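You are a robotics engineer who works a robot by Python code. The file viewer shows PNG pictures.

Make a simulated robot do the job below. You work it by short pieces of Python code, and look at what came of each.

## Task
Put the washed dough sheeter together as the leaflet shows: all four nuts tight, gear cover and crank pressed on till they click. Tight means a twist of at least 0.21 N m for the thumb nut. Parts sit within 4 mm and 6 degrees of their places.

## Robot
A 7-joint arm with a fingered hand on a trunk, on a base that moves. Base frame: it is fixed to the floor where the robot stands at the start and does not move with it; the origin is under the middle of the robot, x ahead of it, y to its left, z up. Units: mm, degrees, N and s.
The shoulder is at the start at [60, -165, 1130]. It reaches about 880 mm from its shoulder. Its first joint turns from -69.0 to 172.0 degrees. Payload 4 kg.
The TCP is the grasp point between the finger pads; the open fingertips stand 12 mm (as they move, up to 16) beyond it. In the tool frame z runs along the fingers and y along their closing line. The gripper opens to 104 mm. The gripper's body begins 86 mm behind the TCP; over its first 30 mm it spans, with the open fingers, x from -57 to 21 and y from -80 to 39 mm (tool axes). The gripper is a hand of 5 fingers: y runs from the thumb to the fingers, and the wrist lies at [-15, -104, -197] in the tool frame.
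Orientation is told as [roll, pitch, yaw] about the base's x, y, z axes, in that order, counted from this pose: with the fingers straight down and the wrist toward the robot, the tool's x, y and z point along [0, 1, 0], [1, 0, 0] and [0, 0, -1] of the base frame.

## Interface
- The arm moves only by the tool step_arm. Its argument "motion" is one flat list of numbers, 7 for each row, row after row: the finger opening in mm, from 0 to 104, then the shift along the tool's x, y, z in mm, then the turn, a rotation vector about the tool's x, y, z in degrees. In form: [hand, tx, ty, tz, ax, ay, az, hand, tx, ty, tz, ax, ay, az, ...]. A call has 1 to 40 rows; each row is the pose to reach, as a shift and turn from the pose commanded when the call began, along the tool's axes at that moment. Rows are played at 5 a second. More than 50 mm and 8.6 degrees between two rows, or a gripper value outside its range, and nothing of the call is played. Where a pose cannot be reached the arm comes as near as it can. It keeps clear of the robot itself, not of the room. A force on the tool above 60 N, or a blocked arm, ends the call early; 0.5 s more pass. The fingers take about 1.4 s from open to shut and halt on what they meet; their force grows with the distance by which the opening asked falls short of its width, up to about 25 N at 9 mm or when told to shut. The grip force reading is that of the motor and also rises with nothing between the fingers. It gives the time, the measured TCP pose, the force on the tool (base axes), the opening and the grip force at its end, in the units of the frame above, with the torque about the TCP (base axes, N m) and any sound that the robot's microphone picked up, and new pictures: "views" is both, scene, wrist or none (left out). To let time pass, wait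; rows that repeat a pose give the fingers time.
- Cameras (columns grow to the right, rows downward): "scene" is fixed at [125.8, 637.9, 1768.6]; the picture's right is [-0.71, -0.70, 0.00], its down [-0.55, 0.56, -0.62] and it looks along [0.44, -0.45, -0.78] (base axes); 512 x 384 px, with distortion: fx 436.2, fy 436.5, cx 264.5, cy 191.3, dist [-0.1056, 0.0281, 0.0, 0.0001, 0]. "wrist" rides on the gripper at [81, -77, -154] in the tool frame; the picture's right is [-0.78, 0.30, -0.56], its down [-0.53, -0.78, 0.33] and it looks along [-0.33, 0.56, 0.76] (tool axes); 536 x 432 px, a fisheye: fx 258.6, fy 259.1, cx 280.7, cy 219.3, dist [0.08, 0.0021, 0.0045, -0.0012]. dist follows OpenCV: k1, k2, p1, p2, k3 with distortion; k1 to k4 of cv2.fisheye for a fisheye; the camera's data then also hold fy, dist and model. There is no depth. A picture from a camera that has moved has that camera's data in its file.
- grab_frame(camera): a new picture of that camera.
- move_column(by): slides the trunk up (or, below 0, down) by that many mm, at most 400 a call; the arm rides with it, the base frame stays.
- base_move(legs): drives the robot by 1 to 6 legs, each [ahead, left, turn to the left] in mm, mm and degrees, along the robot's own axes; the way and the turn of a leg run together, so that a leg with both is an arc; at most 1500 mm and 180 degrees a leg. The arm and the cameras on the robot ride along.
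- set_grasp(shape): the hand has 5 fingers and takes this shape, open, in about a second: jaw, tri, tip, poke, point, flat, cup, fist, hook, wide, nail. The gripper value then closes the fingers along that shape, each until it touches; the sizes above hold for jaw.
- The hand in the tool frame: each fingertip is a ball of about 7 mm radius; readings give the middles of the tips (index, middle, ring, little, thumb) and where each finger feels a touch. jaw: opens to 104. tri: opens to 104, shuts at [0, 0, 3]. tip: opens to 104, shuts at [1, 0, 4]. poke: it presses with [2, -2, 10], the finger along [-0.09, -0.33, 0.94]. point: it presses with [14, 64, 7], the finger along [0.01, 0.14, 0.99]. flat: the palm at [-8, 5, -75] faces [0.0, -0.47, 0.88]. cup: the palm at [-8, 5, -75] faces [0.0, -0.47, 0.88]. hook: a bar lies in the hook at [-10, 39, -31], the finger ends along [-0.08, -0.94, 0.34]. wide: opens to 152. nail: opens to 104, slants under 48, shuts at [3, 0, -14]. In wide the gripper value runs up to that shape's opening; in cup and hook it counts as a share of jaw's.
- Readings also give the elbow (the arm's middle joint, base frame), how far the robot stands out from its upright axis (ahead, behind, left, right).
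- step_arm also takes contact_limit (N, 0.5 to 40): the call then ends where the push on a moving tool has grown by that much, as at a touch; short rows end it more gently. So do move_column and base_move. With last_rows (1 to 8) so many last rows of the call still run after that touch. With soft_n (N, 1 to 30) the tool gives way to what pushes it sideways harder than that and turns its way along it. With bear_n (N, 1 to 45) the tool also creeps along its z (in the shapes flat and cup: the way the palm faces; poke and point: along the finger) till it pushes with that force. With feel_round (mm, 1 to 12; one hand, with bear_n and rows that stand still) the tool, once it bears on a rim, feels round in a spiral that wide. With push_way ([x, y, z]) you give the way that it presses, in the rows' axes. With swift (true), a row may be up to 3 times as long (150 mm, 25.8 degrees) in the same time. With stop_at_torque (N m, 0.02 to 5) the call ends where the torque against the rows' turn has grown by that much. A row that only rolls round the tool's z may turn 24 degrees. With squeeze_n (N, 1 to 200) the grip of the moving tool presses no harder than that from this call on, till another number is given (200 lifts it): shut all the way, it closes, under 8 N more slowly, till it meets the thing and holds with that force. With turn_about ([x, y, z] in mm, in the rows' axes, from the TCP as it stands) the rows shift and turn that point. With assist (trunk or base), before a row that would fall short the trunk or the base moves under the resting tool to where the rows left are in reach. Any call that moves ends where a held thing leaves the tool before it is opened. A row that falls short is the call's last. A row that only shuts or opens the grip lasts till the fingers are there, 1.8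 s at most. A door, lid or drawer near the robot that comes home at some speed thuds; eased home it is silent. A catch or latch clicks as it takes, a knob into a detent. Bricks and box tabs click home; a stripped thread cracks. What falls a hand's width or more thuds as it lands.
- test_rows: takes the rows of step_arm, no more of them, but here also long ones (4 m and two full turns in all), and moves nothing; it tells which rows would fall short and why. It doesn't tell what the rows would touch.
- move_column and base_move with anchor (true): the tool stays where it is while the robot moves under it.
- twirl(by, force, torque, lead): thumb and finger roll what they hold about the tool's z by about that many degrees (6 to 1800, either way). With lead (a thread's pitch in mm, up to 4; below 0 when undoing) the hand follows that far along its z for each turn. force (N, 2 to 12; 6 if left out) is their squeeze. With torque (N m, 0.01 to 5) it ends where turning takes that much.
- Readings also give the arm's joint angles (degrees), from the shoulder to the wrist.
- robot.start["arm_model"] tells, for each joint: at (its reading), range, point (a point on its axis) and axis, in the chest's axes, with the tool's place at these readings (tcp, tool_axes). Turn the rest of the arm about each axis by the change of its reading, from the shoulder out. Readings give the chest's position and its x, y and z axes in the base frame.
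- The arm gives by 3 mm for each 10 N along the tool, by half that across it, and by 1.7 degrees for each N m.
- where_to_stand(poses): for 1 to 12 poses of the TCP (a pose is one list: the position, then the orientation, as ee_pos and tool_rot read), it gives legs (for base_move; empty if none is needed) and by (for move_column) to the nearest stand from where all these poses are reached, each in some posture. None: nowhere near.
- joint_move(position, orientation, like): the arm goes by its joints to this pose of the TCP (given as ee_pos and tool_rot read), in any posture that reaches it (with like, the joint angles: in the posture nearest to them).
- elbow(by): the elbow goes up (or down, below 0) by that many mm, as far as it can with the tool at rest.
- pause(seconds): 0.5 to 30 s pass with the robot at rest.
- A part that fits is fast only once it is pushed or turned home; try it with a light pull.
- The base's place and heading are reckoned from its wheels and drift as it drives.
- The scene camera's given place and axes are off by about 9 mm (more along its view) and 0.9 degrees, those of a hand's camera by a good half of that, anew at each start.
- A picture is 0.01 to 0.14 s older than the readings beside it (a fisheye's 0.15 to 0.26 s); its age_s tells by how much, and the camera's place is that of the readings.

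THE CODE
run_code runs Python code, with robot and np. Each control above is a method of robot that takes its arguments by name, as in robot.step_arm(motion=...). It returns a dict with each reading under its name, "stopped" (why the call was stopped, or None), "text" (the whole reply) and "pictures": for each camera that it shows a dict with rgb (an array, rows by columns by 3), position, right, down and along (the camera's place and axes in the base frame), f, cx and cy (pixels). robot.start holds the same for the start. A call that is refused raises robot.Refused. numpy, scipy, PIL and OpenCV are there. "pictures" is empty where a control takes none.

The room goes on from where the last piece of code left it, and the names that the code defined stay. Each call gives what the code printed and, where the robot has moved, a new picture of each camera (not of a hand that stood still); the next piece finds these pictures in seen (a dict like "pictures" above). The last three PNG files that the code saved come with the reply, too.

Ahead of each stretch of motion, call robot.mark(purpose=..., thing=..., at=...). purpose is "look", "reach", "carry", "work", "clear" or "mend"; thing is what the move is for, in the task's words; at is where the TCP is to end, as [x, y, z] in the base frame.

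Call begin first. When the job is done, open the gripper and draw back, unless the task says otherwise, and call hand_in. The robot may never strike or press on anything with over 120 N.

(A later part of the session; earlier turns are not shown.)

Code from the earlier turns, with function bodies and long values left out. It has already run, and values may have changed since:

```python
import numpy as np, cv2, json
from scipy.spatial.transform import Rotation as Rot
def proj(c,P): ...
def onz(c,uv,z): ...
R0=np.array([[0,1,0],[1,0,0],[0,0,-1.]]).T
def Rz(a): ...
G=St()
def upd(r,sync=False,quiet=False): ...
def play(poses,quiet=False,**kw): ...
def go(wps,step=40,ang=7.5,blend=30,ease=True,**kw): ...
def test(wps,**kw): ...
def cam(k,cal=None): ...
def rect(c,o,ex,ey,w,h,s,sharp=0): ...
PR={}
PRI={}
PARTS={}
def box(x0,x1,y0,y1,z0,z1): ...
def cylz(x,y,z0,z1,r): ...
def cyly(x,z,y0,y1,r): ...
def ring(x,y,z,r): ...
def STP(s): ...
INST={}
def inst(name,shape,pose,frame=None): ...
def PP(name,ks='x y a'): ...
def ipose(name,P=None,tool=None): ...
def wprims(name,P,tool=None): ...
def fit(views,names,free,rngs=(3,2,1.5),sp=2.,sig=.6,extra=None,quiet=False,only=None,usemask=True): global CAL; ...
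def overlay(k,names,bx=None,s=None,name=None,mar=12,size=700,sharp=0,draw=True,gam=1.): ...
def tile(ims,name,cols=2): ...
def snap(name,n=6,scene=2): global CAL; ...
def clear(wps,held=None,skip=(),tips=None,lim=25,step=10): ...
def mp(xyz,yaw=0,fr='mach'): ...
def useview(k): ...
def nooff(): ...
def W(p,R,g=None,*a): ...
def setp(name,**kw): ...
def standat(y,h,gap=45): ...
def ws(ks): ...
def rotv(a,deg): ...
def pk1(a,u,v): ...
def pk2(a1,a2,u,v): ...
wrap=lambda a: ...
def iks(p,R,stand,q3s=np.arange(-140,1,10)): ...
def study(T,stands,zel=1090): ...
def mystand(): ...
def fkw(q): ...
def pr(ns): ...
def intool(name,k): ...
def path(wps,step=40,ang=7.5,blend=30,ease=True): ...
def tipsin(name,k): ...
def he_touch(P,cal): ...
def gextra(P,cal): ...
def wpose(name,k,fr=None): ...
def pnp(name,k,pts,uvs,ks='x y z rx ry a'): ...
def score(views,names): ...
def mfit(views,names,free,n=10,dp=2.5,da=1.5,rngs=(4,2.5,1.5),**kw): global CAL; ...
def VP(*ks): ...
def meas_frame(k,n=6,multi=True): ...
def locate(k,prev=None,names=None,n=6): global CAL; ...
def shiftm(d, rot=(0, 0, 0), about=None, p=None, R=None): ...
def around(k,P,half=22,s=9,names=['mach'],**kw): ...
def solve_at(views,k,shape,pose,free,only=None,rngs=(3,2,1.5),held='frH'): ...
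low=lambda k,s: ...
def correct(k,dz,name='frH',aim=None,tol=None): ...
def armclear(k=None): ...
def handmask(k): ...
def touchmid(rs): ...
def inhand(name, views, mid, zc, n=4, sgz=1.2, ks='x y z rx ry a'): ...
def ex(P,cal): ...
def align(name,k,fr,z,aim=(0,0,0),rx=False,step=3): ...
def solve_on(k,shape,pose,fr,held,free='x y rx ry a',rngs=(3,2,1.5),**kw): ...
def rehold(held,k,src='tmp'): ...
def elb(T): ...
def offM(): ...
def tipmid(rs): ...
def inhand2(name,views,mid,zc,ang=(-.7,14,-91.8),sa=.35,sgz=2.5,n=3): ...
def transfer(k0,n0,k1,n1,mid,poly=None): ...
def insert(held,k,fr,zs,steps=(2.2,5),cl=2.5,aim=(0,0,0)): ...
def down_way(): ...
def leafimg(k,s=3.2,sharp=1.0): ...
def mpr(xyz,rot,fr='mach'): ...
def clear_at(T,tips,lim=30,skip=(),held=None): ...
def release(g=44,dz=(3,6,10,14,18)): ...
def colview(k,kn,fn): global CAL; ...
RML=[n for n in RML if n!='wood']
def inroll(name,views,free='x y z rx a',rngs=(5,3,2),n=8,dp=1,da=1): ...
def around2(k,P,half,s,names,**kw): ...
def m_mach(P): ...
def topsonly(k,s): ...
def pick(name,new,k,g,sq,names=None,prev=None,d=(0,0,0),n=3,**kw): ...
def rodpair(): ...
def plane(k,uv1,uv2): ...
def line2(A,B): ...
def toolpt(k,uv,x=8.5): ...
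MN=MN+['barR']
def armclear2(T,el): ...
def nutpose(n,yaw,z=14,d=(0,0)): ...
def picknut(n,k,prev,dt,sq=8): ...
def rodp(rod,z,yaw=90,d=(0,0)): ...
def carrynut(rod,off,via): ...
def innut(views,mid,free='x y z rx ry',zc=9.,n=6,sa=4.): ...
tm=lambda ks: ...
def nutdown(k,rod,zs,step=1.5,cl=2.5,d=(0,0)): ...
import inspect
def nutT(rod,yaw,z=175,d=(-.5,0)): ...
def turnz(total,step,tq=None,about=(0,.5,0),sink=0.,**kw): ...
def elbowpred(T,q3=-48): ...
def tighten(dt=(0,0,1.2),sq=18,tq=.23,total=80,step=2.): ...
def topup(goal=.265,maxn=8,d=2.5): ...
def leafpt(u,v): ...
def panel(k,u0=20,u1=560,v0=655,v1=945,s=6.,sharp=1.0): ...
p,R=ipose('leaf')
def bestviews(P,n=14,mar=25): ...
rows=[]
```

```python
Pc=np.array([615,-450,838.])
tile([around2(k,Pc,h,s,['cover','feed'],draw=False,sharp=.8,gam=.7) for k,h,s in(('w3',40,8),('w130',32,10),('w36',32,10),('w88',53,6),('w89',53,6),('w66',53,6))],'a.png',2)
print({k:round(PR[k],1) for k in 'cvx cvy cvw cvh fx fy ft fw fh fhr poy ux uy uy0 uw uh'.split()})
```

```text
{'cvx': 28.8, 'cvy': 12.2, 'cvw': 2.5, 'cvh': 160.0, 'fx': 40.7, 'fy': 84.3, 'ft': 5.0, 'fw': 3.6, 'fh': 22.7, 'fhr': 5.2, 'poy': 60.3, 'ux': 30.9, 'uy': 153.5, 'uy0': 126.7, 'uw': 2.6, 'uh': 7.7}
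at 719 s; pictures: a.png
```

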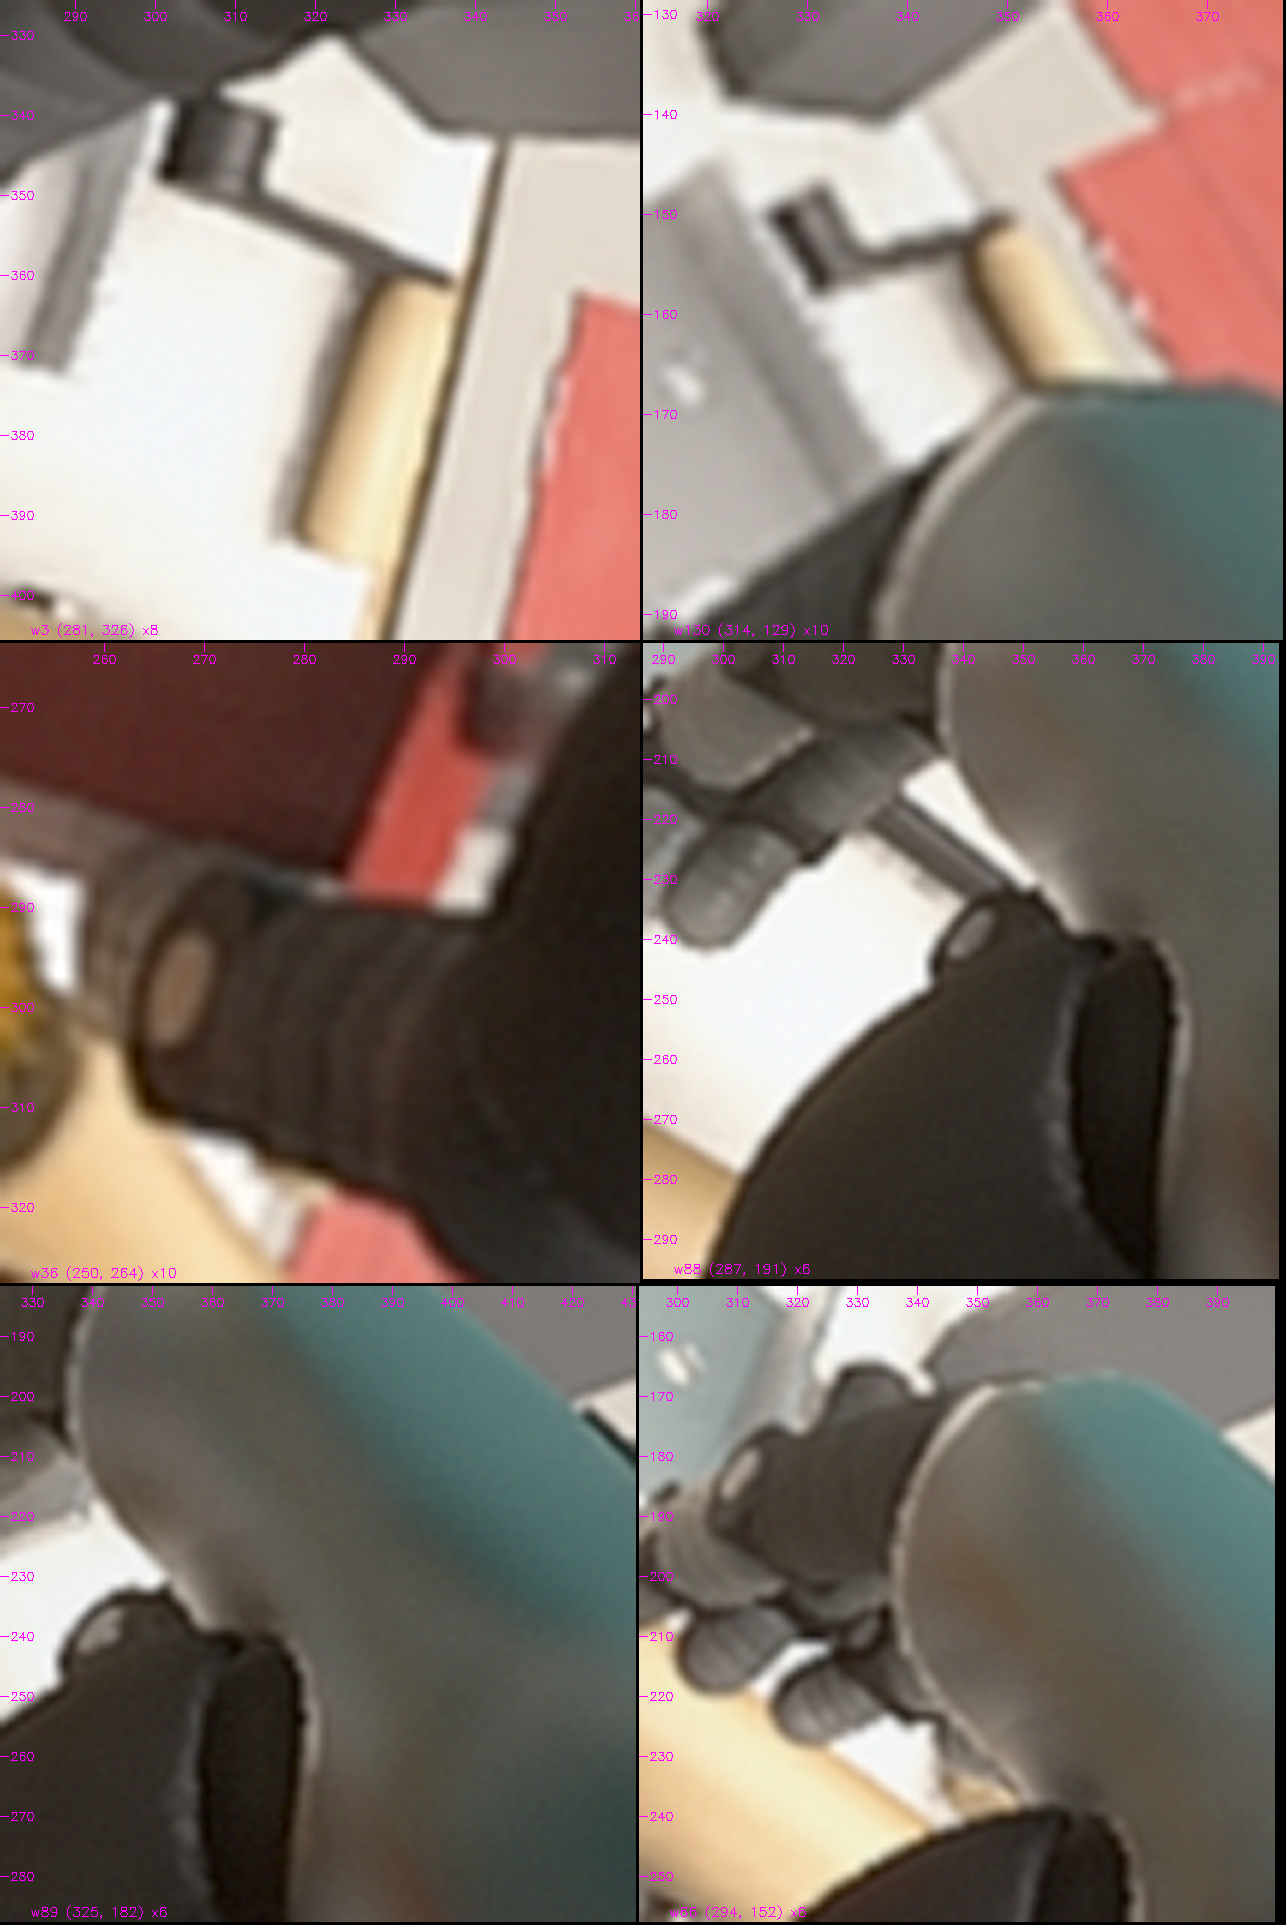

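```python
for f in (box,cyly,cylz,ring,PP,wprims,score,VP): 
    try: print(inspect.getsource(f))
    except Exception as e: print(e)
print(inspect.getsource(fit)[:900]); print(INST['tab'],[PR['tab.'+a] for a in 'x y z rx ry a'.split()]); print(RML); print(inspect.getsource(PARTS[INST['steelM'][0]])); print([ (a,round(PR[a],2)) for a in PP('steelM','x y z rx ry a')],INST['steelM'])
```

```text
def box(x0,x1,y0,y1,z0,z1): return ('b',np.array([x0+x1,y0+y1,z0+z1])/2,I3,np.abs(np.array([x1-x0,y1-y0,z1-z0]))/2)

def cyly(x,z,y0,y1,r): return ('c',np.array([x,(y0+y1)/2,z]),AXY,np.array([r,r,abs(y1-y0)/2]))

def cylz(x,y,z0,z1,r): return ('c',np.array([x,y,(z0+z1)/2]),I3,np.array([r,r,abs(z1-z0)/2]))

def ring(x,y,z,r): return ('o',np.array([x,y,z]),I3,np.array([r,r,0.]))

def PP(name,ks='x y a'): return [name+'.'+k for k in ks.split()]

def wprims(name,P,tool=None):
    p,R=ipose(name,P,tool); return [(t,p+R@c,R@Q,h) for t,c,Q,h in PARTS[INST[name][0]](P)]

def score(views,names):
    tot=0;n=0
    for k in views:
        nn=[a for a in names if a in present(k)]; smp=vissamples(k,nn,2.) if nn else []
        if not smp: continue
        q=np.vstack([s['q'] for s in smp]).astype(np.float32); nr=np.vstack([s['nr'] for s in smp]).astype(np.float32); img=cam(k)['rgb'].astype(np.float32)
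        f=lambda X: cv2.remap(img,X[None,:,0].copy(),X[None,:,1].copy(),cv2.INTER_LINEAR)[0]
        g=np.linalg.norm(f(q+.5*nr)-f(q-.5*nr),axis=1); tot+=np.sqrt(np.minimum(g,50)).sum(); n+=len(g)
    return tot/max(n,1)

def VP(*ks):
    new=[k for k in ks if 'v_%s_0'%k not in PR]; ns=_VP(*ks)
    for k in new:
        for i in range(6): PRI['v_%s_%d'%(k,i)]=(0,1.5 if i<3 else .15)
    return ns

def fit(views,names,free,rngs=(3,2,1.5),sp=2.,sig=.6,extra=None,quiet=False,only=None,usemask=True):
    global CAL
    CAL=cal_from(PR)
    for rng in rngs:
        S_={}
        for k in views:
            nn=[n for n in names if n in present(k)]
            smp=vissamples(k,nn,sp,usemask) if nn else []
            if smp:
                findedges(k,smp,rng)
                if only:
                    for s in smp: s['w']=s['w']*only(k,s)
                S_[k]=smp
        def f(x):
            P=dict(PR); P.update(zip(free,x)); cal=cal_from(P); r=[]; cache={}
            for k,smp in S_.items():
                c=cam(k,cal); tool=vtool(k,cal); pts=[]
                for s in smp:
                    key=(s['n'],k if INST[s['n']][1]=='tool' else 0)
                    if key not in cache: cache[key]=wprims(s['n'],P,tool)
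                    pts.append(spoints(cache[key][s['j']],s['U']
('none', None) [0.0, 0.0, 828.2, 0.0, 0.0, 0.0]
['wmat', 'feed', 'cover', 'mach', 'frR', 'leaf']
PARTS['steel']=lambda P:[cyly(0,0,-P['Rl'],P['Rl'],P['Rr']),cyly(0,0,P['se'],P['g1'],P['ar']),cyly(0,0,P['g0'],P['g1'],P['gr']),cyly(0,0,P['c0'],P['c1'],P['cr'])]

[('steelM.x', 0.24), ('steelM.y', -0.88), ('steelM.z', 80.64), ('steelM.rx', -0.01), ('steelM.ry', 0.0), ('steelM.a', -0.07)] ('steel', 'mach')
at 719 s; pictures: none, as the robot has not moved
```

```python
PR.update(Khr=11.,Khl=23.,Kaw=7.,Kat=6.,KL=64.,Ke=8.,Kgr=11.,Kgl=66.)
PARTS['crank']=lambda P:[cyly(0,0,0,P['Khl'],P['Khr']),box(-P['Kaw'],P['Kaw'],0,P['Kat'],-P['KL']-P['Ke'],0),cyly(0,-P['KL'],-P['Kgl'],0,P['Kgr'])]
# lying: local x up, local y = opening direction
Rl=lambda a: Rz(a)@np.array([[0,1,0],[0,0,1],[1,0,0.]])
print(Rot.from_matrix(Rl(-12)).as_euler('xyz',degrees=True))
# a frame lying on the mat, so that the crank's own angles are small
PARTS['none']=PARTS.get('none',lambda P:[])
inst('crF','none',[645,-412,11,0,0,-12],'tab')
inst('crF2','none',[0,0,0,90,0,90],'crF')
print(ipose('crF2')[1].round(2))
```

```text
[-102.  -90.    0.]
[[ 0.21 -0.    0.98]
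 [ 0.98  0.   -0.21]
 [ 0.    1.    0.  ]]
at 719 s; pictures: none, as the robot has not moved
```

```python
inst('crF2','none',[0,0,0,-90,-90,0],'crF'); inst('crank','crank',[0,0,0,0,0,0],'crF2'); print(ipose('crank')[1].round(2))
c3=cam('w3')
for uv in [(306.5,349.5),(337,361),(324,395),(309,338)]: print(onz(c3,np.array(uv,float),839))
for k,c in G.views.items():
    if 'inst' in c and 'crank' not in c['inst']: c['inst']=c['inst']+['crank']
G.scene.append('crank')
```

```text
[[ 0.    0.98  0.21]
 [-0.   -0.21  0.98]
 [ 1.   -0.    0.  ]]
[ 642.78 -408.89  839.  ]
[ 628.69 -489.39  839.  ]
[ 562.45 -465.3   839.  ]
[ 664.09 -411.27  839.  ]
at 719 s; pictures: none, as the robot has not moved
```

```python
if 'crank' not in G.scene0: G.scene0=list(G.scene0)+['crank']
setp('crF',x=642.5,y=-410,a=-10)
for k,s in dict(Khr=2,Khl=4,Kaw=3,Kat=2,KL=6,Ke=3,Kgr=2,Kgl=6).items(): PRI[k]=(PR[k],s)
vs=['w3','w130','w143','w144','w88']
mfit(vs[:4],['crank'],PP('crF','x y a')+['Khr','Khl','Kat','KL','Ke','Kgr','Kgl','Kaw'],n=6,dp=2,da=2)
tile([around2(k,Pc,h,s,['crank','cover'],sharp=.8,gam=.7) for k,h,s in(('w3',40,8),('w130',32,10),('w88',53,6),('w66',53,6))],'a.png',2)
```

```text
crF.x=640.36(1.22) crF.y=-408.11(0.96) crF.a=-9.49(1.30) Khr=12.02(0.68) Khl=22.33(1.47) Kat=5.35(1.22) KL=65.24(1.43) Ke=7.90(2.55) Kgr=13.78(0.44) Kgl=67.41(1.55) Kaw=6.35(2.30)
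{'w3': (109, 0.35), 'w130': (66, 0.41)}
scores [np.float32(6.35), np.float32(6.33), np.float32(6.33), np.float32(6.31), np.float32(6.3), np.float32(5.82)]
at 719 s; pictures: a.png
```

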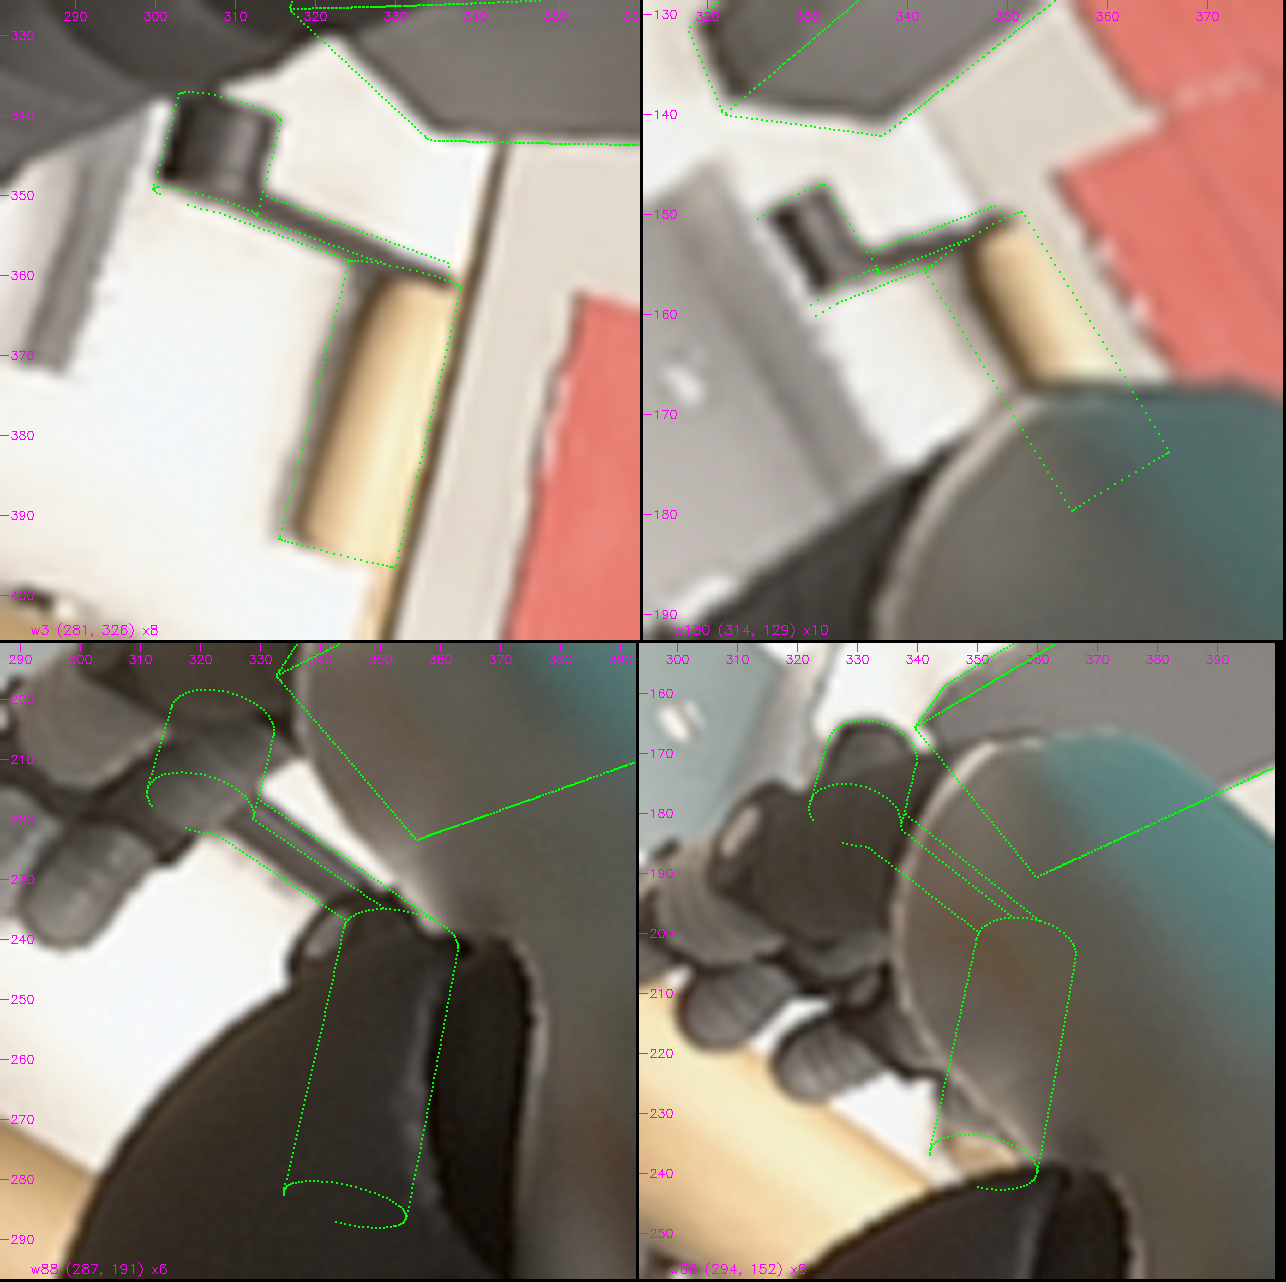

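```python
PR.update(Kgr=11.,KL=68.,Khr=11.5)
def axR(y,z):
    y=np.array(y,float); z=np.array(z,float); return np.c_[np.cross(y,z),y,z]
def inpart(pR,xyz,Rl): p,R=pR; return p+R@np.array(xyz,float),R@Rl
sd=lambda a:np.sin(np.radians(a)); cd=lambda a:np.cos(np.radians(a))
def Rcov(t): return axR((1,0,0),(0,-sd(t),-cd(t)))
def Rfeed(t): return axR((0,cd(t),sd(t)),(0,sd(t),-cd(t)))
def Rcr(f): return axR((0,0,-1),(-sd(f),cd(f),0))
poses={'covP':inpart(ipose('cover'),(0,0,150),Rcov(22)),'covM':inpart(mp((0,140.5,0)),(0,0,150),Rcov(22)),'covMh':inpart(mp((0,150,100)),(0,0,150),Rcov(22)),
 'feedP':inpart(ipose('feed'),(0,-82.5,16),Rfeed(10)),'feedM':inpart(mp((70.5,0,94.4)),(0,-82.5,16),Rfeed(10)),
 'crP':inpart(ipose('crank'),(0,14,0),Rcr(45)),'crM':inpart(mp((0,-157,80.7)),(0,14,0),Rcr(45))}
def ikrep(T,st,q3s=np.arange(-140,20,10)):
    o={}
    for q,m,el in iks(T[0],T[1],np.array(st),q3s):
        b='F' if q[5]<0 else 'N'; o.setdefault(b,[]).append((m,q,el))
    return o
for st in [(140,60,-10,1187),(150,120,-10,1187),(123,-7,-10,1187),(150,120,-10,1130)]:
    print('---',st)
    for n,T in poses.items():
        o=ikrep(T,st); s=n+': '
        for b,v in o.items():
            m,q,el=max(v,key=lambda a:a[0]); s+=f' {b} m{m:.0f} q{np.round(q).astype(int)} el{np.round(el).astype(int)} n{len(v)} |'
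        print(s)
```

```text
--- (140, 60, -10, 1187)
covP:  F m47 q[ 76  63 -70  59 116 -68 -92] el[ 284 -431 1152] n18 | N m51 q[ 88  64 -90  59 -54  64  85] el[ 283 -434 1180] n19 |
covM: 
covMh: 
feedP:  N m35 q[  80   49 -110   42  -26   80   68] el[ 353 -395 1140] n16 | F m30 q[  68   50  -80   42  133  -85 -105] el[ 340 -395 1104] n14 |
feedM:  N m39 q[  89   40 -100   99  -59   42  133] el[ 400 -363 1179] n14 | F m45 q[ 82  41 -90  99 113 -47 -43] el[ 396 -364 1147] n13 |
crP:  F m43 q[  9  21   0 101 -20 -72 109] el[ 218 -244  877] n13 | N m9 q[ 10   9  10 101 155  68 -84] el[ 238 -184  861] n6 |
crM:  N m37 q[  84   41 -110   83  -37   76 -110] el[ 396 -364 1151] n12 | F m32 q[ 71  42 -90  83 131 -83  78] el[ 378 -368 1101] n11 |
--- (150, 120, -10, 1187)
covP:  N m39 q[  92   59 -100   41  -43   70   71] el[ 316 -364 1190] n17 | F m39 q[  83   59  -80   41  124  -74 -105] el[ 315 -364 1168] n16 |
covM:  F m8 q[  99  -15 -100   90   67 -106   96] el[ 512   -3 1237] n2 | N m8 q[  99  -15 -100   90 -113  106  -84] el[ 512   -3 1237] n2 |
covMh:  F m7 q[ 119  -16 -100   85   86 -100   90] el[ 475   11 1342] n3 | N m7 q[ 119  -16 -100   85  -94  100  -90] el[ 475   11 1342] n3 |
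feedP: 
feedM:  N m44 q[  89   48 -100  100  -55   46  124] el[ 373 -332 1179] n14 | F m44 q[ 82  49 -90 100 119 -50 -52] el[ 369 -333 1152] n13 |
crP:  N m4 q[  96   59 -140   97 -160   62    6] el[ 311 -367 1193] n3 | F m47 q[  9  31   0  97 -11 -68 112] el[ 213 -237  903] n12 |
crM:  F m27 q[ 71  48 -90  81 132 -88  72] el[ 362 -329 1109] n11 | N m34 q[  84   47 -110   81  -38   81 -115] el[ 379 -326 1154] n11 |
--- (123, -7, -10, 1187)
covP:  F m52 q[ 75  62 -70  71 111 -63 -81] el[ 270 -497 1148] n17 | N m57 q[ 88  63 -90  71 -59  57  96] el[ 269 -500 1180] n18 |
covM: 
covMh: 
feedP:  N m44 q[  77   51 -100   55  -35   71   79] el[ 330 -465 1133] n16 | F m37 q[ 63  50 -70  55 125 -78 -94] el[ 317 -460 1086] n14 |
feedM:  N m37 q[  96   28 -110   95  -52   33  134] el[ 429 -376 1214] n14 | F m49 q[ 82  31 -90  95 108 -45 -36] el[ 419 -386 1143] n12 |
crP:  F m36 q[ 12  19 -10 103 -26 -79 115] el[ 217 -298  874] n13 | N m19 q[ 12  -4  10 103 143  67 -86] el[ 242 -173  859] n8 |
crM:  N m41 q[  78   34 -100   81  -43   74 -101] el[ 405 -398 1121] n12 | F m34 q[ 71  34 -90  81 130 -78  83] el[ 395 -399 1093] n11 |
--- (150, 120, -10, 1130)
covP:  F m36 q[  94   59  -90   41  128  -77 -103] el[ 317 -364 1144] n19 | N m39 q[  99   59 -100   41  -46   75   76] el[ 316 -363 1155] n20 |
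covM:  F m8 q[ 111  -15 -100   89   78 -102   94] el[ 495    0 1245] n3 | N m8 q[ 111  -15 -100   89 -102  102  -86] el[ 495    0 1245] n3 |
covMh:  F m7 q[ 129  -16 -100   82   94  -98   85] el[ 447   13 1329] n3 | N m7 q[ 129  -16 -100   82  -86   98  -95] el[ 447   13 1329] n3 |
feedP:  N m21 q[  86   47 -120   26  -18   94   63] el[ 379 -327 1102] n15 | F m18 q[  78   48  -90   26  138  -97 -112] el[ 371 -329 1080] n13 |
feedM:  N m43 q[  96   49 -100  101  -51   49  128] el[ 370 -334 1152] n14 | F m43 q[ 81  49 -80 101 117 -58 -45] el[ 369 -334 1097] n13 |
crP:  N m7 q[  98   67 -130  102 -157   66   -7] el[ 270 -381 1139] n9 | F m41 q[ 13  23  10 102 -12 -74  96] el[ 245 -202  831] n16 |
crM:  F m25 q[ 77  50 -90  86 135 -90  77] el[ 358 -338 1079] n11 | N m31 q[  90   49 -110   86  -35   84 -110] el[ 370 -334 1125] n11 |
at 719 s; pictures: none, as the robot has not moved
```

```python
c=cam('w143'); E=np.array([onz(c,np.array(uv,float),827) for uv in [(137,250),(139,330),(141,150),(145,400)]]); o,Q=ipose('mach'); print((E-o)@Q)
c=cam('w138'); E=np.array([onz(c,np.array(uv,float),827) for uv in [(145,280),(100,365),(200,175)]]); print((E-o)@Q)
def bestF(T,st):
    v=[(m,q,el) for q,m,el in iks(T[0],T[1],np.array(st),np.arange(-130,11,14)) if q[5]<0]
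    return max(v,key=lambda a:a[0]) if v else (-1,None,None)
res=[]
for hd in(0,10,20):
    dl=hd+11.2; ext=150*(cd(dl)+sd(dl))+90
    for yy in(-150,-110,-70,-30):
        s=o+Q@[-140-ext-35,yy,0]
        for zz in(1130,1187):
            st=(s[0],s[1],hd,zz); ms=[round(bestF(T,st)[0]) for T in poses.values()]; res.append((min(ms),np.round(st),ms))
res.sort(key=lambda a:-a[0])
for a in res[:10]: print(a)
```

```text
[[-123.24  -68.07   -6.95]
 [-118.06 -167.92   -6.95]
 [-135.01   83.07   -6.95]
 [-114.97 -253.     -6.95]]
[[-111.05 -132.3    -6.95]
 [-113.92 -251.47   -6.95]
 [-120.33   52.39   -6.95]]
(18, array([ 108.,   76.,   10., 1130.]), [41, 20, 18, 25, 38, 27, 28])
(18, array([ 108.,   76.,   10., 1187.]), [44, 20, 18, 27, 40, 37, 31])
(16, array([ 105.,  117.,   20., 1130.]), [34, 17, 17, 16, 37, 16, 26])
(13, array([ 134.,  112.,    0., 1130.]), [38, 13, 13, 22, 40, 38, 27])
(13, array([ 116.,  115.,   10., 1187.]), [39, 20, 21, 13, 39, 28, 29])
(12, array([ 134.,  112.,    0., 1187.]), [40, 12, 12, 21, 41, 45, 30])
(12, array([  89.,   39.,   20., 1187.]), [39, 18, 17, 30, 38, 12, 32])
(11, array([ 101.,   37.,   10., 1130.]), [44, 13, 11, 29, 39, 29, 31])
(11, array([ 101.,   37.,   10., 1187.]), [48, 13, 11, 32, 40, 37, 34])
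(10, array([  97.,   78.,   20., 1187.]), [35, 17, 17, 24, 37, 10, 31])
at 719 s; pictures: none, as the robot has not moved
```

```python
nooff()
robot.mark(purpose='clear',thing='thumb nut',at=list(map(float,G.p+[0,0,75])))
r=play([(G.p+[0,0,z],G.R,42) for z in(0,0,6,25,52,72,78)])
snap('w158',4); locate('w158','w157',MN,n=3)
r=upd(robot.set_grasp(shape='tri'),sync=False); G.grip=104
print(r['elbow'],r['robot x, y, heading'],r['fingertips'])
x,y,h=r['robot x, y, heading']; tgt=np.array([106,80]); d=Rz(-h)[:2,:2]@(tgt-[x,y]); th=10-h
leg=Rz(-th/2)[:2,:2]@d/np.sinc(np.radians(th/2)/np.pi); print(leg,th)
tile([overlay('w158',MN,s=2)],'a.png')
```

```text
time_s:722.1 | ee_pos:[565.6, 210.0, 1087.9] | tool_rot:[0.2, -0.2, 71.5] | ft_force:[-0.4, 0.4, 0.2] | torque:[-0.01, -0.01, 0.0] | finger_gap:41.9 | grip_force:0.1 | joint angles:[95.0, 72.3, -77.8, 122.5, 119.1, -71.2, -30.9]   {"joints allow a turn about the tool's z of": [200.0, -160.0]}
w158 [ 0.31  0.56 -1.61 -0.15 -0.01 -0.09] [4.62, 4.61, 4.53]
time_s:723.0 | ee_pos:[565.1, 210.0, 1088.4] | tool_rot:[0.2, -0.2, 71.5] | ft_force:[-0.1, 0.1, -0.2] | torque:[-0.01, 0.02, -0.01] | finger_gap:96.3 | grip_force:0.0 | joint angles:[95.0, 72.3, -77.8, 122.5, 119.2, -71.3, -30.9]   
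[298.6, -80.2, 1211.4] [205.0, 426.7, -10.0] [[7.5, 57.5, 2.2], [-9.3, 52.5, 4.2], [-24.7, -6.9, -54.9], [-37.1, -7.6, -62.1], [0.1, -59.1, 2.0]]
[ -99.5  -348.47] 20.0
at 723 s; pictures: scene, wrist, a.png
```

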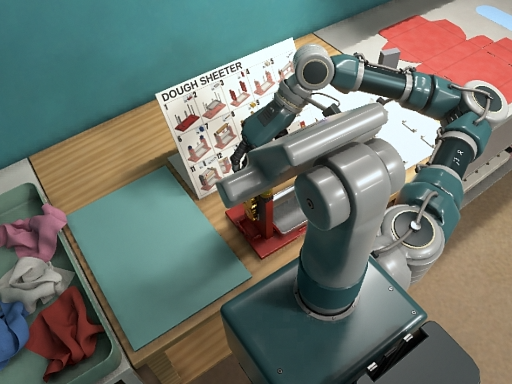

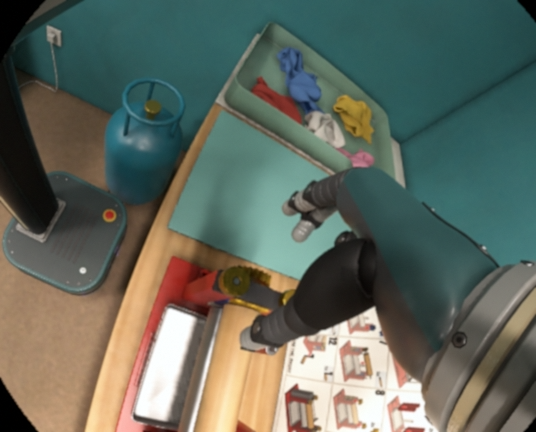

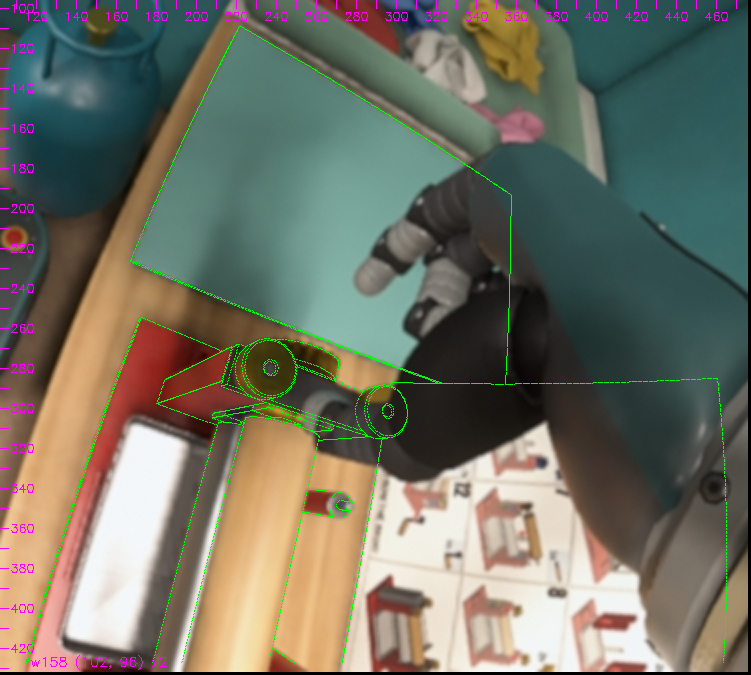

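```python
robot.mark(purpose='reach',thing='gear cover',at=[687.,-467.,978.])
r=upd(robot.base_move(legs=[[float(leg[0]),float(leg[1]),20.]]),sync=True)
print(r['robot x, y, heading'],r['chest position'])
G.stand=3; ns=STP(3); nooff()
snap('w159',4)
print([PR[a] for a in ns])
tile([overlay('w159',MN,bx=(0,0,536,432),s=2)],'a.png')
```

```text
time_s:726.0 | ee_pos:[515.0, -0.6, 1088.6] | tool_rot:[0.1, -0.1, 91.6] | ft_force:[0.2, -0.6, 0.0] | torque:[-0.01, -0.01, -0.01] | finger_gap:101.6 | grip_force:0.1 | joint angles:[95.1, 72.2, -77.8, 122.5, 119.1, -71.2, -30.8]   
[108.4, 75.7, 10.0] [106.3, 75.0, 1193.4]
[3.2324475997865614, -2.9041011690527183, 0.1821241675168761]
at 726 s; pictures: scene, wrist, a.png
```

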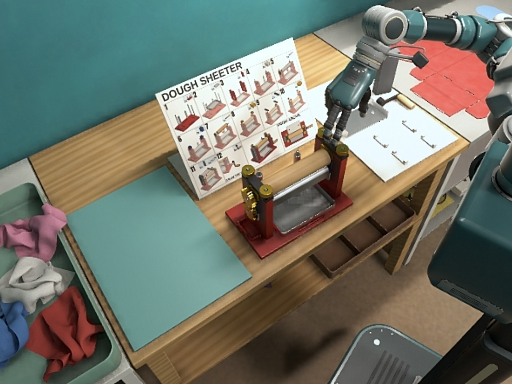

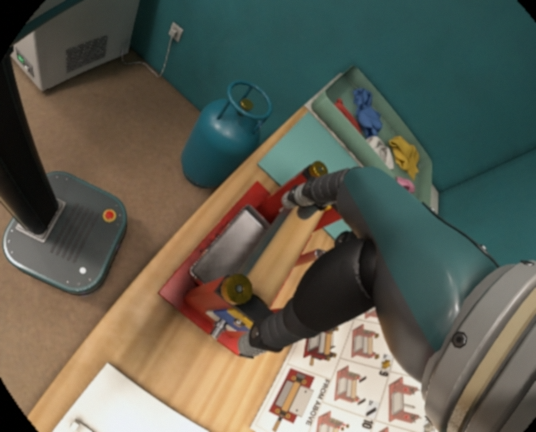

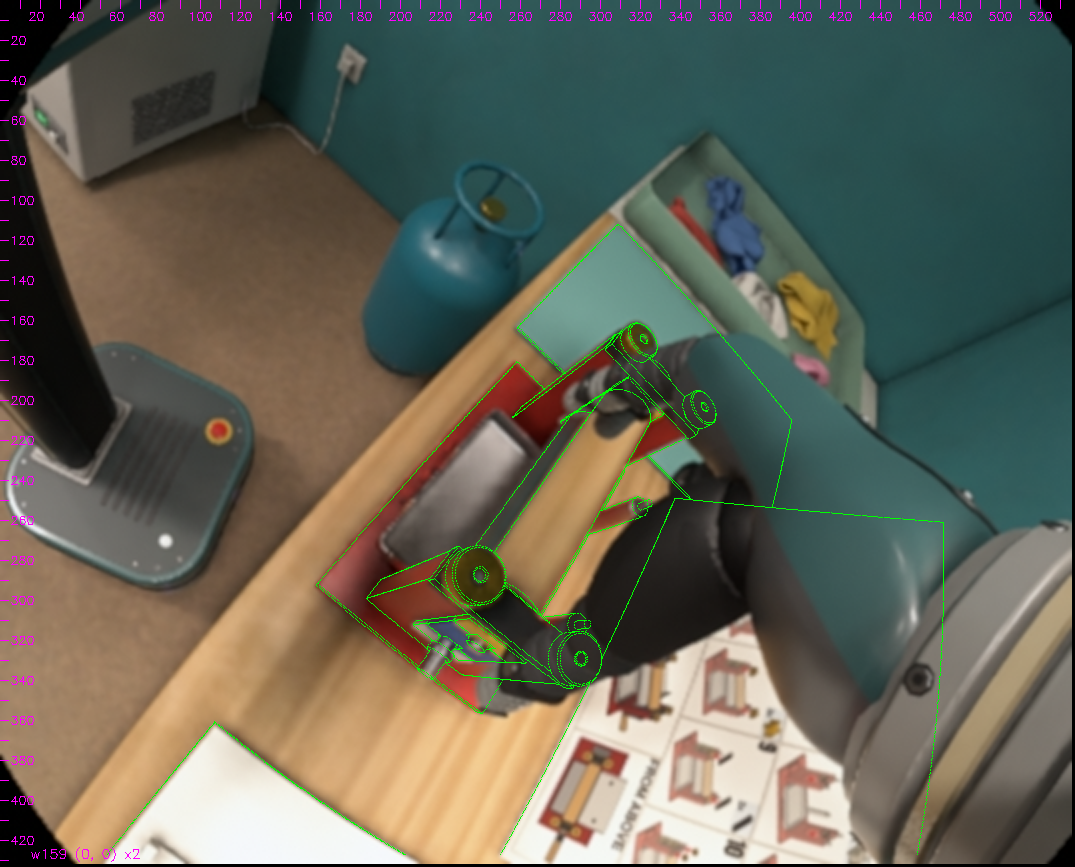

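```python
fit(['w159'],MN,ns,rngs=(6,4,2.5,1.5)); locate('w159',None,MN,n=3)
COVT=24; COVG=(0,1.7,147)
gC=inpart(ipose('cover'),COVG,Rcov(COVT)); preC=(gC[0]-gC[1][:,2]*62,gC[1])
tipsTri=G.last['fingertips']
wps=[W([585,-250,1085],Rz(80)@R0,84),W(*preC,84)]
clear(wps,lim=40); test(wps+[W(*gC,84)])
st=mystand(); print(st); print(bestF(gC,st))
```

```text
st3_0=4.25(0.12) st3_1=-2.15(0.12) st3_2=-0.22(0.03)
{'w159': (1579, 0.32)}
w159 [-0.01  0.26 -0.2  -0.07 -0.01 -0.01] [4.89, 4.88, 4.88]
clearance {}
every row is in reach
fingertips at the last pose, as now bent (base frame): [[702.0, -410.0, 969.0], [717.0, -417.0, 975.0], [680.0, -471.0, 1036.0], [687.0, -476.0, 1047.0], [658.0, -518.0, 973.0]]
(np.float64(110.45816901181409), np.float64(74.72951588462817), np.float64(9.781990358412026), np.float64(1193.4))
(np.float64(44.253734017703664), array([ 14.73,  80.25,  -4.  ,  59.07, 112.86, -70.75, -96.96]), array([ 286.87, -402.26, 1141.34]))
at 726 s; pictures: scene, wrist
```

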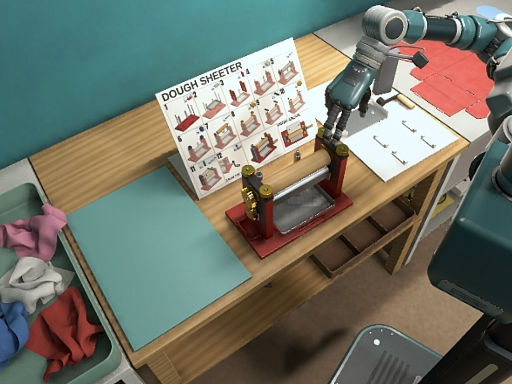

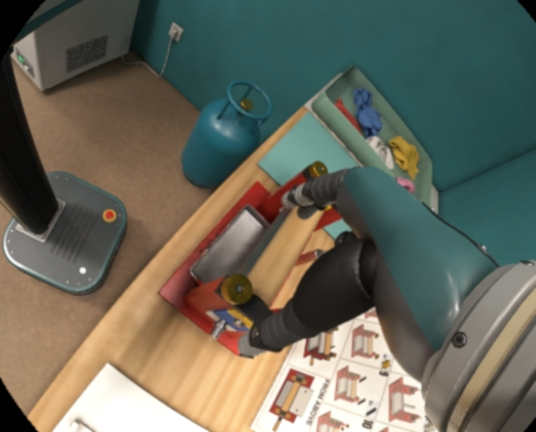

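```python
robot.mark(purpose='reach',thing='gear cover',at=list(map(float,W(*gC)[0])))
r=go(wps,blend=60); print(r['elbow'],r['fingertips'])
snap('w160',6); locate('w160',None,RML,n=6)
tile([overlay('w160',RML+['crank'],bx=(0,0,536,432),s=2)],'a.png')
```

```text
time_s:729.7 | ee_pos:[661.4, -455.8, 1031.6] | tool_rot:[-24.0, 0.3, 63.9] | ft_force:[-0.8, -0.1, -0.2] | torque:[0.02, 0.04, -0.03] | finger_gap:82.6 | grip_force:0.1 | joint angles:[80.3, 93.4, -76.0, 68.3, 123.4, -67.6, -92.9]   {"joints allow a turn about the tool's z of": [50.0, -100.0]}
[250.5, -411.6, 1198.2] [[9.1, 48.9, 4.2], [-7.2, 48.9, 4.2], [-25.5, -6.7, -55.8], [-35.9, -8.4, -62.4], [0.2, -49.9, 2.6]]
w160 [ 0.63  1.65  2.76 -0.29  0.23 -0.03] [5.79, 5.78, 5.78, 5.78, 5.72, 5.66]
at 730 s; pictures: scene, wrist, a.png
```

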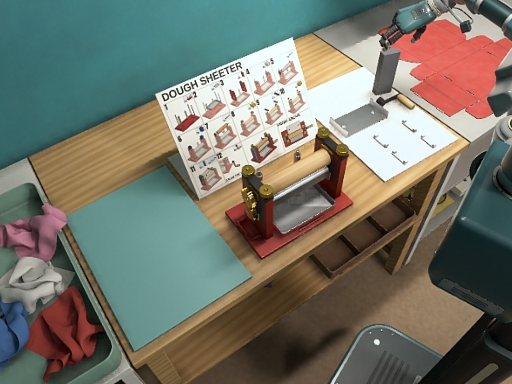

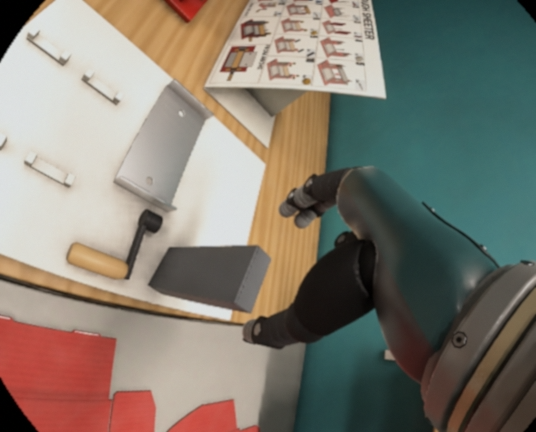

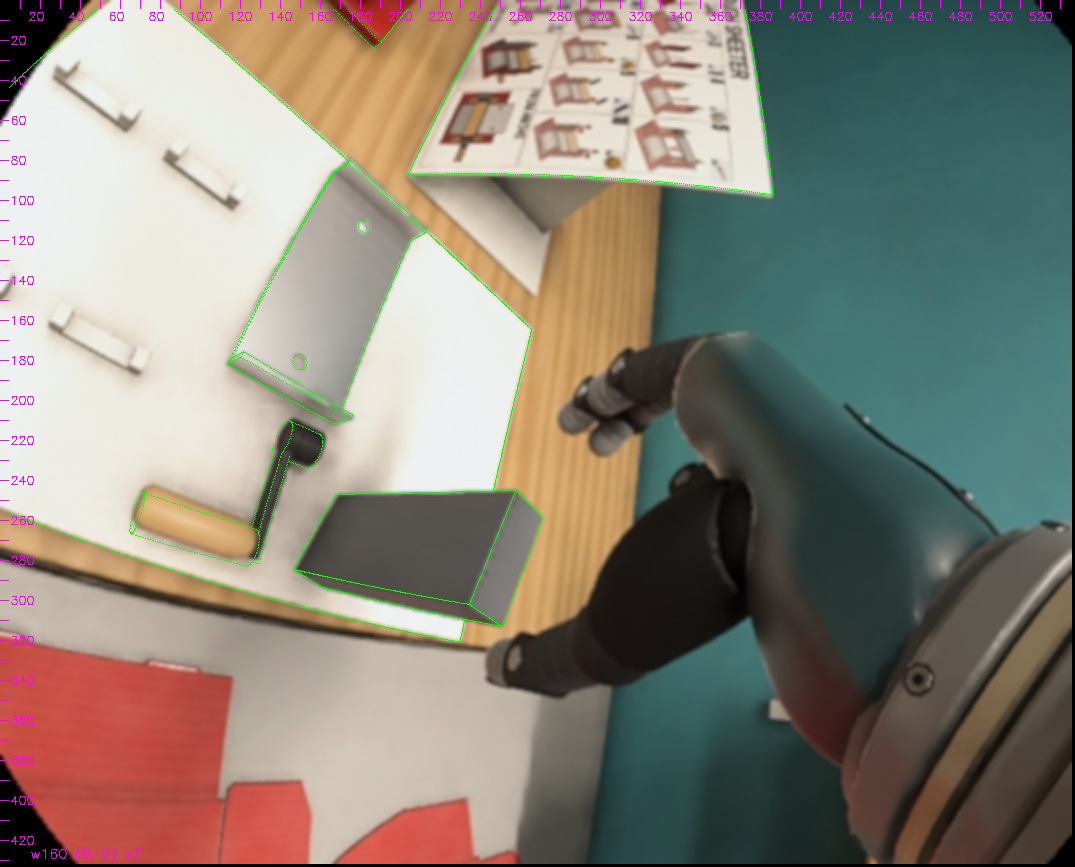

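```python
PRI['KL']=(66,6); PRI['Kgr']=(11,2)
fit(['w160','w3','w88','w66'],['cover'],PP('cover','x y a')+['cvx','cvy','cvh'],rngs=(2.5,1.5))
mfit(['w160','w3'],['crank'],PP('crF','x y z a')+['Khr','Khl','Kat','KL','Ke','Kgr','Kgl','Kaw'],n=6,dp=1.5,da=2)
fit(['w160','w3'],['feed'],PP('feed','x y a')+['fx','fy','fh','ft','fw'],rngs=(2.5,1.5))
tile([around2('w160',Pc,52,7,['crank','cover','feed'],sharp=.8,gam=.7),around2('w160',Pc,52,7,['crank'],sharp=.8,gam=.6,draw=False),overlay('w160',['feed'],s=5,sharp=.8),overlay('w160',['feed'],s=5,sharp=.8,draw=False)],'a.png',2)
print(intool('cover','w160'))
```

```text
cover.x=688.39(0.17) cover.y=-466.98(0.10) cover.a=64.20(0.27) cvx=28.97(0.08) cvy=12.60(0.17) cvh=158.65(0.14)
{'w160': (580, 0.26), 'w3': (126, 0.12), 'w88': (236, 0.25), 'w66': (285, 0.3)}
crF.x=640.68(0.44) crF.y=-406.74(0.39) crF.z=15.60(0.77) crF.a=-12.36(0.38) Khr=11.40(0.36) Khl=21.13(0.62) Kat=6.04(0.44) KL=69.09(0.54) Ke=6.70(1.13) Kgr=10.71(0.20) Kgl=65.86(0.54) Kaw=5.70(0.64)
{'w160': (207, 0.16), 'w3': (113, 0.49)}
scores [np.float32(5.94), np.float32(5.94), np.float32(5.92), np.float32(5.87), np.float32(5.81), np.float32(4.91)]
feed.x=658.73(0.26) feed.y=-296.91(0.22) feed.a=-12.45(0.15) fx=41.54(0.22) fy=85.45(0.24) fh=24.04(1.06) ft=4.58(0.87) fw=2.95(0.77)
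{'w160': (420, 0.24), 'w3': (238, 0.35)}
[   2.88   58.15 -198.85   23.89   -0.77    0.38]
at 730 s; pictures: a.png
```

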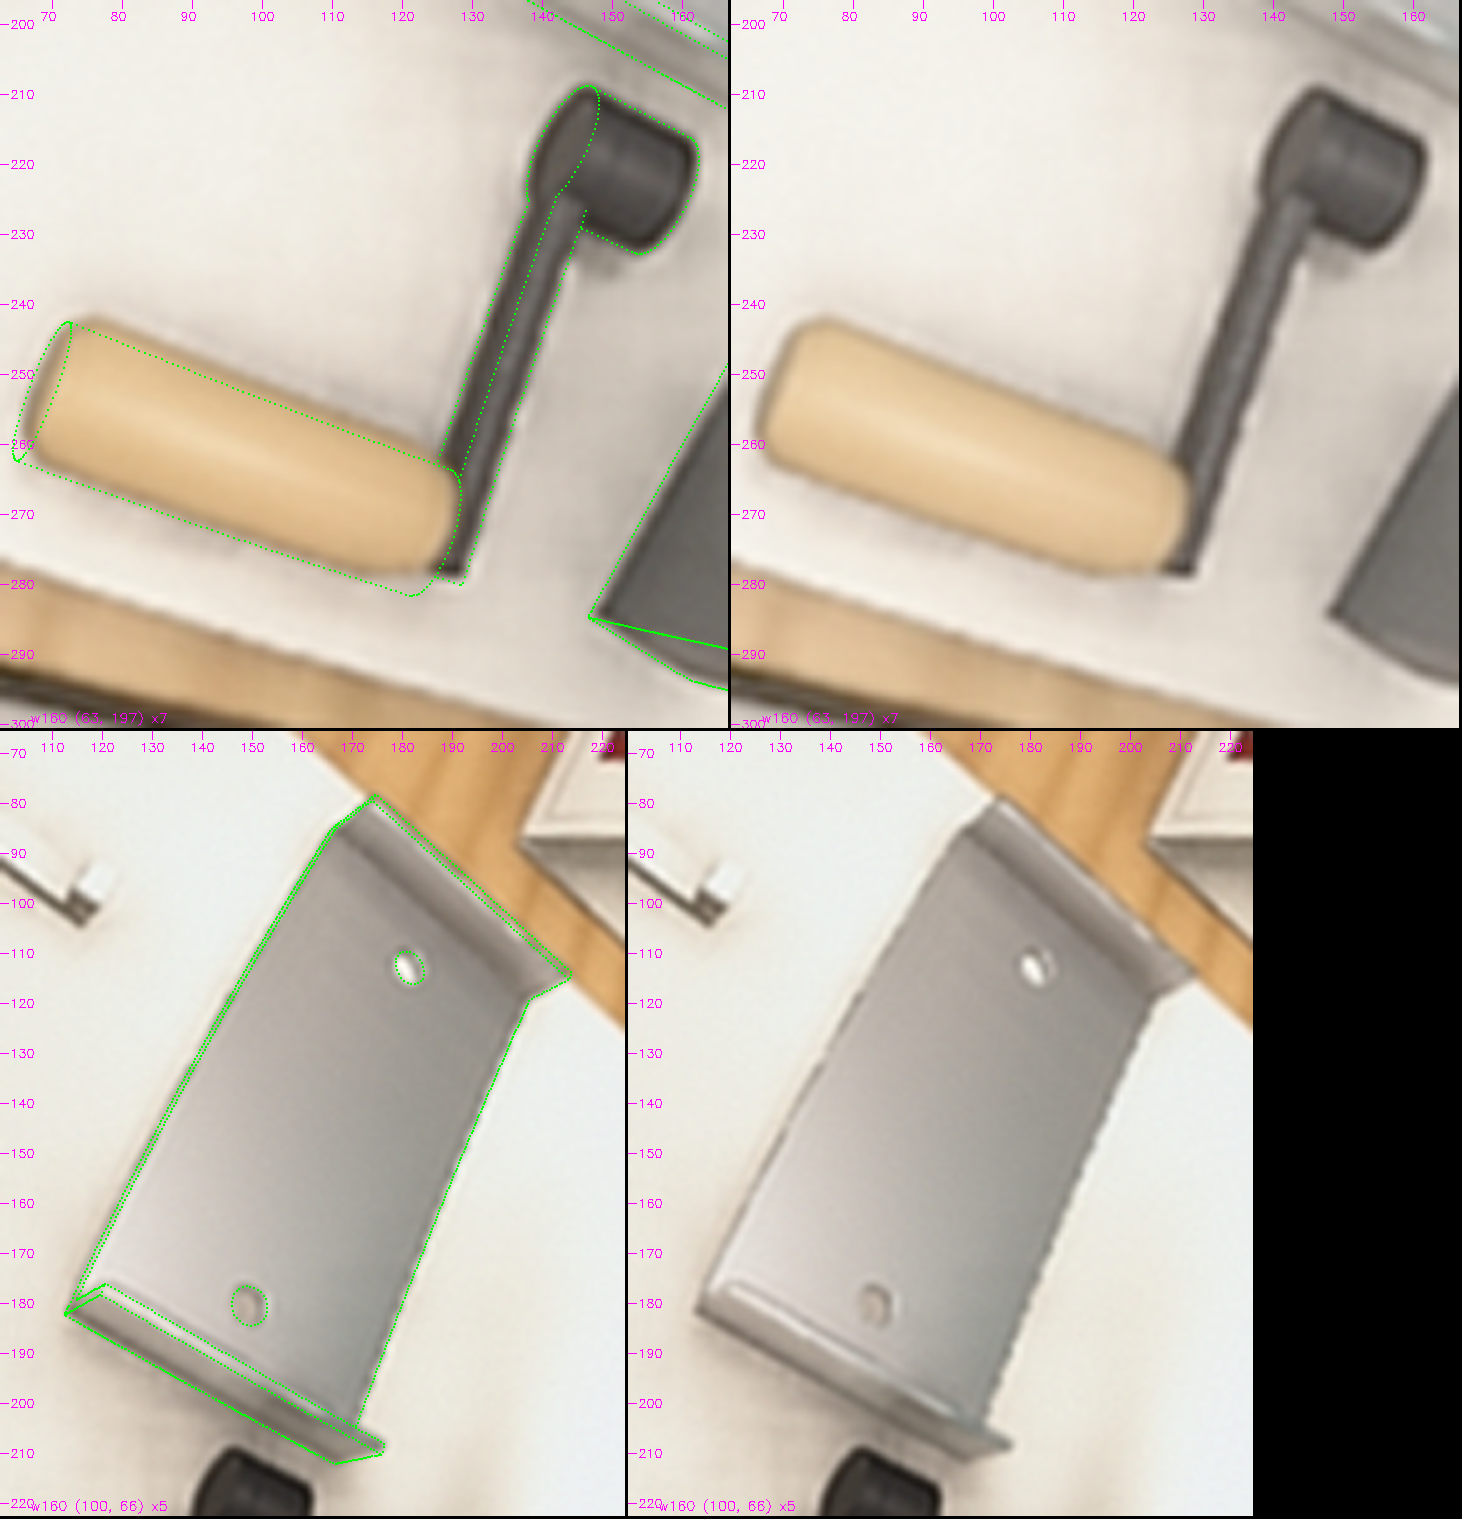

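```python
setp('crF',z=11.4); 
useview('w160'); COVG=(0,1.2,146.5)
gC=inpart(ipose('cover'),COVG,Rcov(COVT))
r=go([W(gC[0]-gC[1][:,2]*22,gC[1],76,20),W(*gC,76,9)],blend=5)
snap('w161',4); locate('w161','w160',RML,n=3); print(tipsin('cover','w161')); print(wpose('cover','w161'))
tile([overlay('w161',RML+['crank'],bx=(60,120,400,400),s=3)],'a.png')
```

```text
offset [-0.03 -0.91  1.74] [-0.45  0.34 -0.2 ]
time_s:732.1 | ee_pos:[684.6, -464.4, 972.8] | tool_rot:[-24.0, -0.7, 64.7] | ft_force:[0.1, -0.8, -0.3] | torque:[0.0, 0.02, -0.01] | finger_gap:76.3 | grip_force:0.1 | joint angles:[74.7, 87.8, -80.0, 58.7, 131.8, -63.2, -103.4]   {"joints allow a turn about the tool's z of": [50.0, -90.0]}
w161 [-0.31  0.83  1.31 -0.32  0.05 -0.22] [5.87, 5.87, 5.86]
[[ 45.7    8.79 139.79]
 [ 45.48  -6.03 145.1 ]
 [ -6.7    3.09 205.74]
 [ -7.96  -7.18 216.57]
 [-45.32   1.45 143.12]]
[ 688.39 -466.98  828.2     0.      0.     64.2 ]
at 732 s; pictures: scene, wrist, a.png
```

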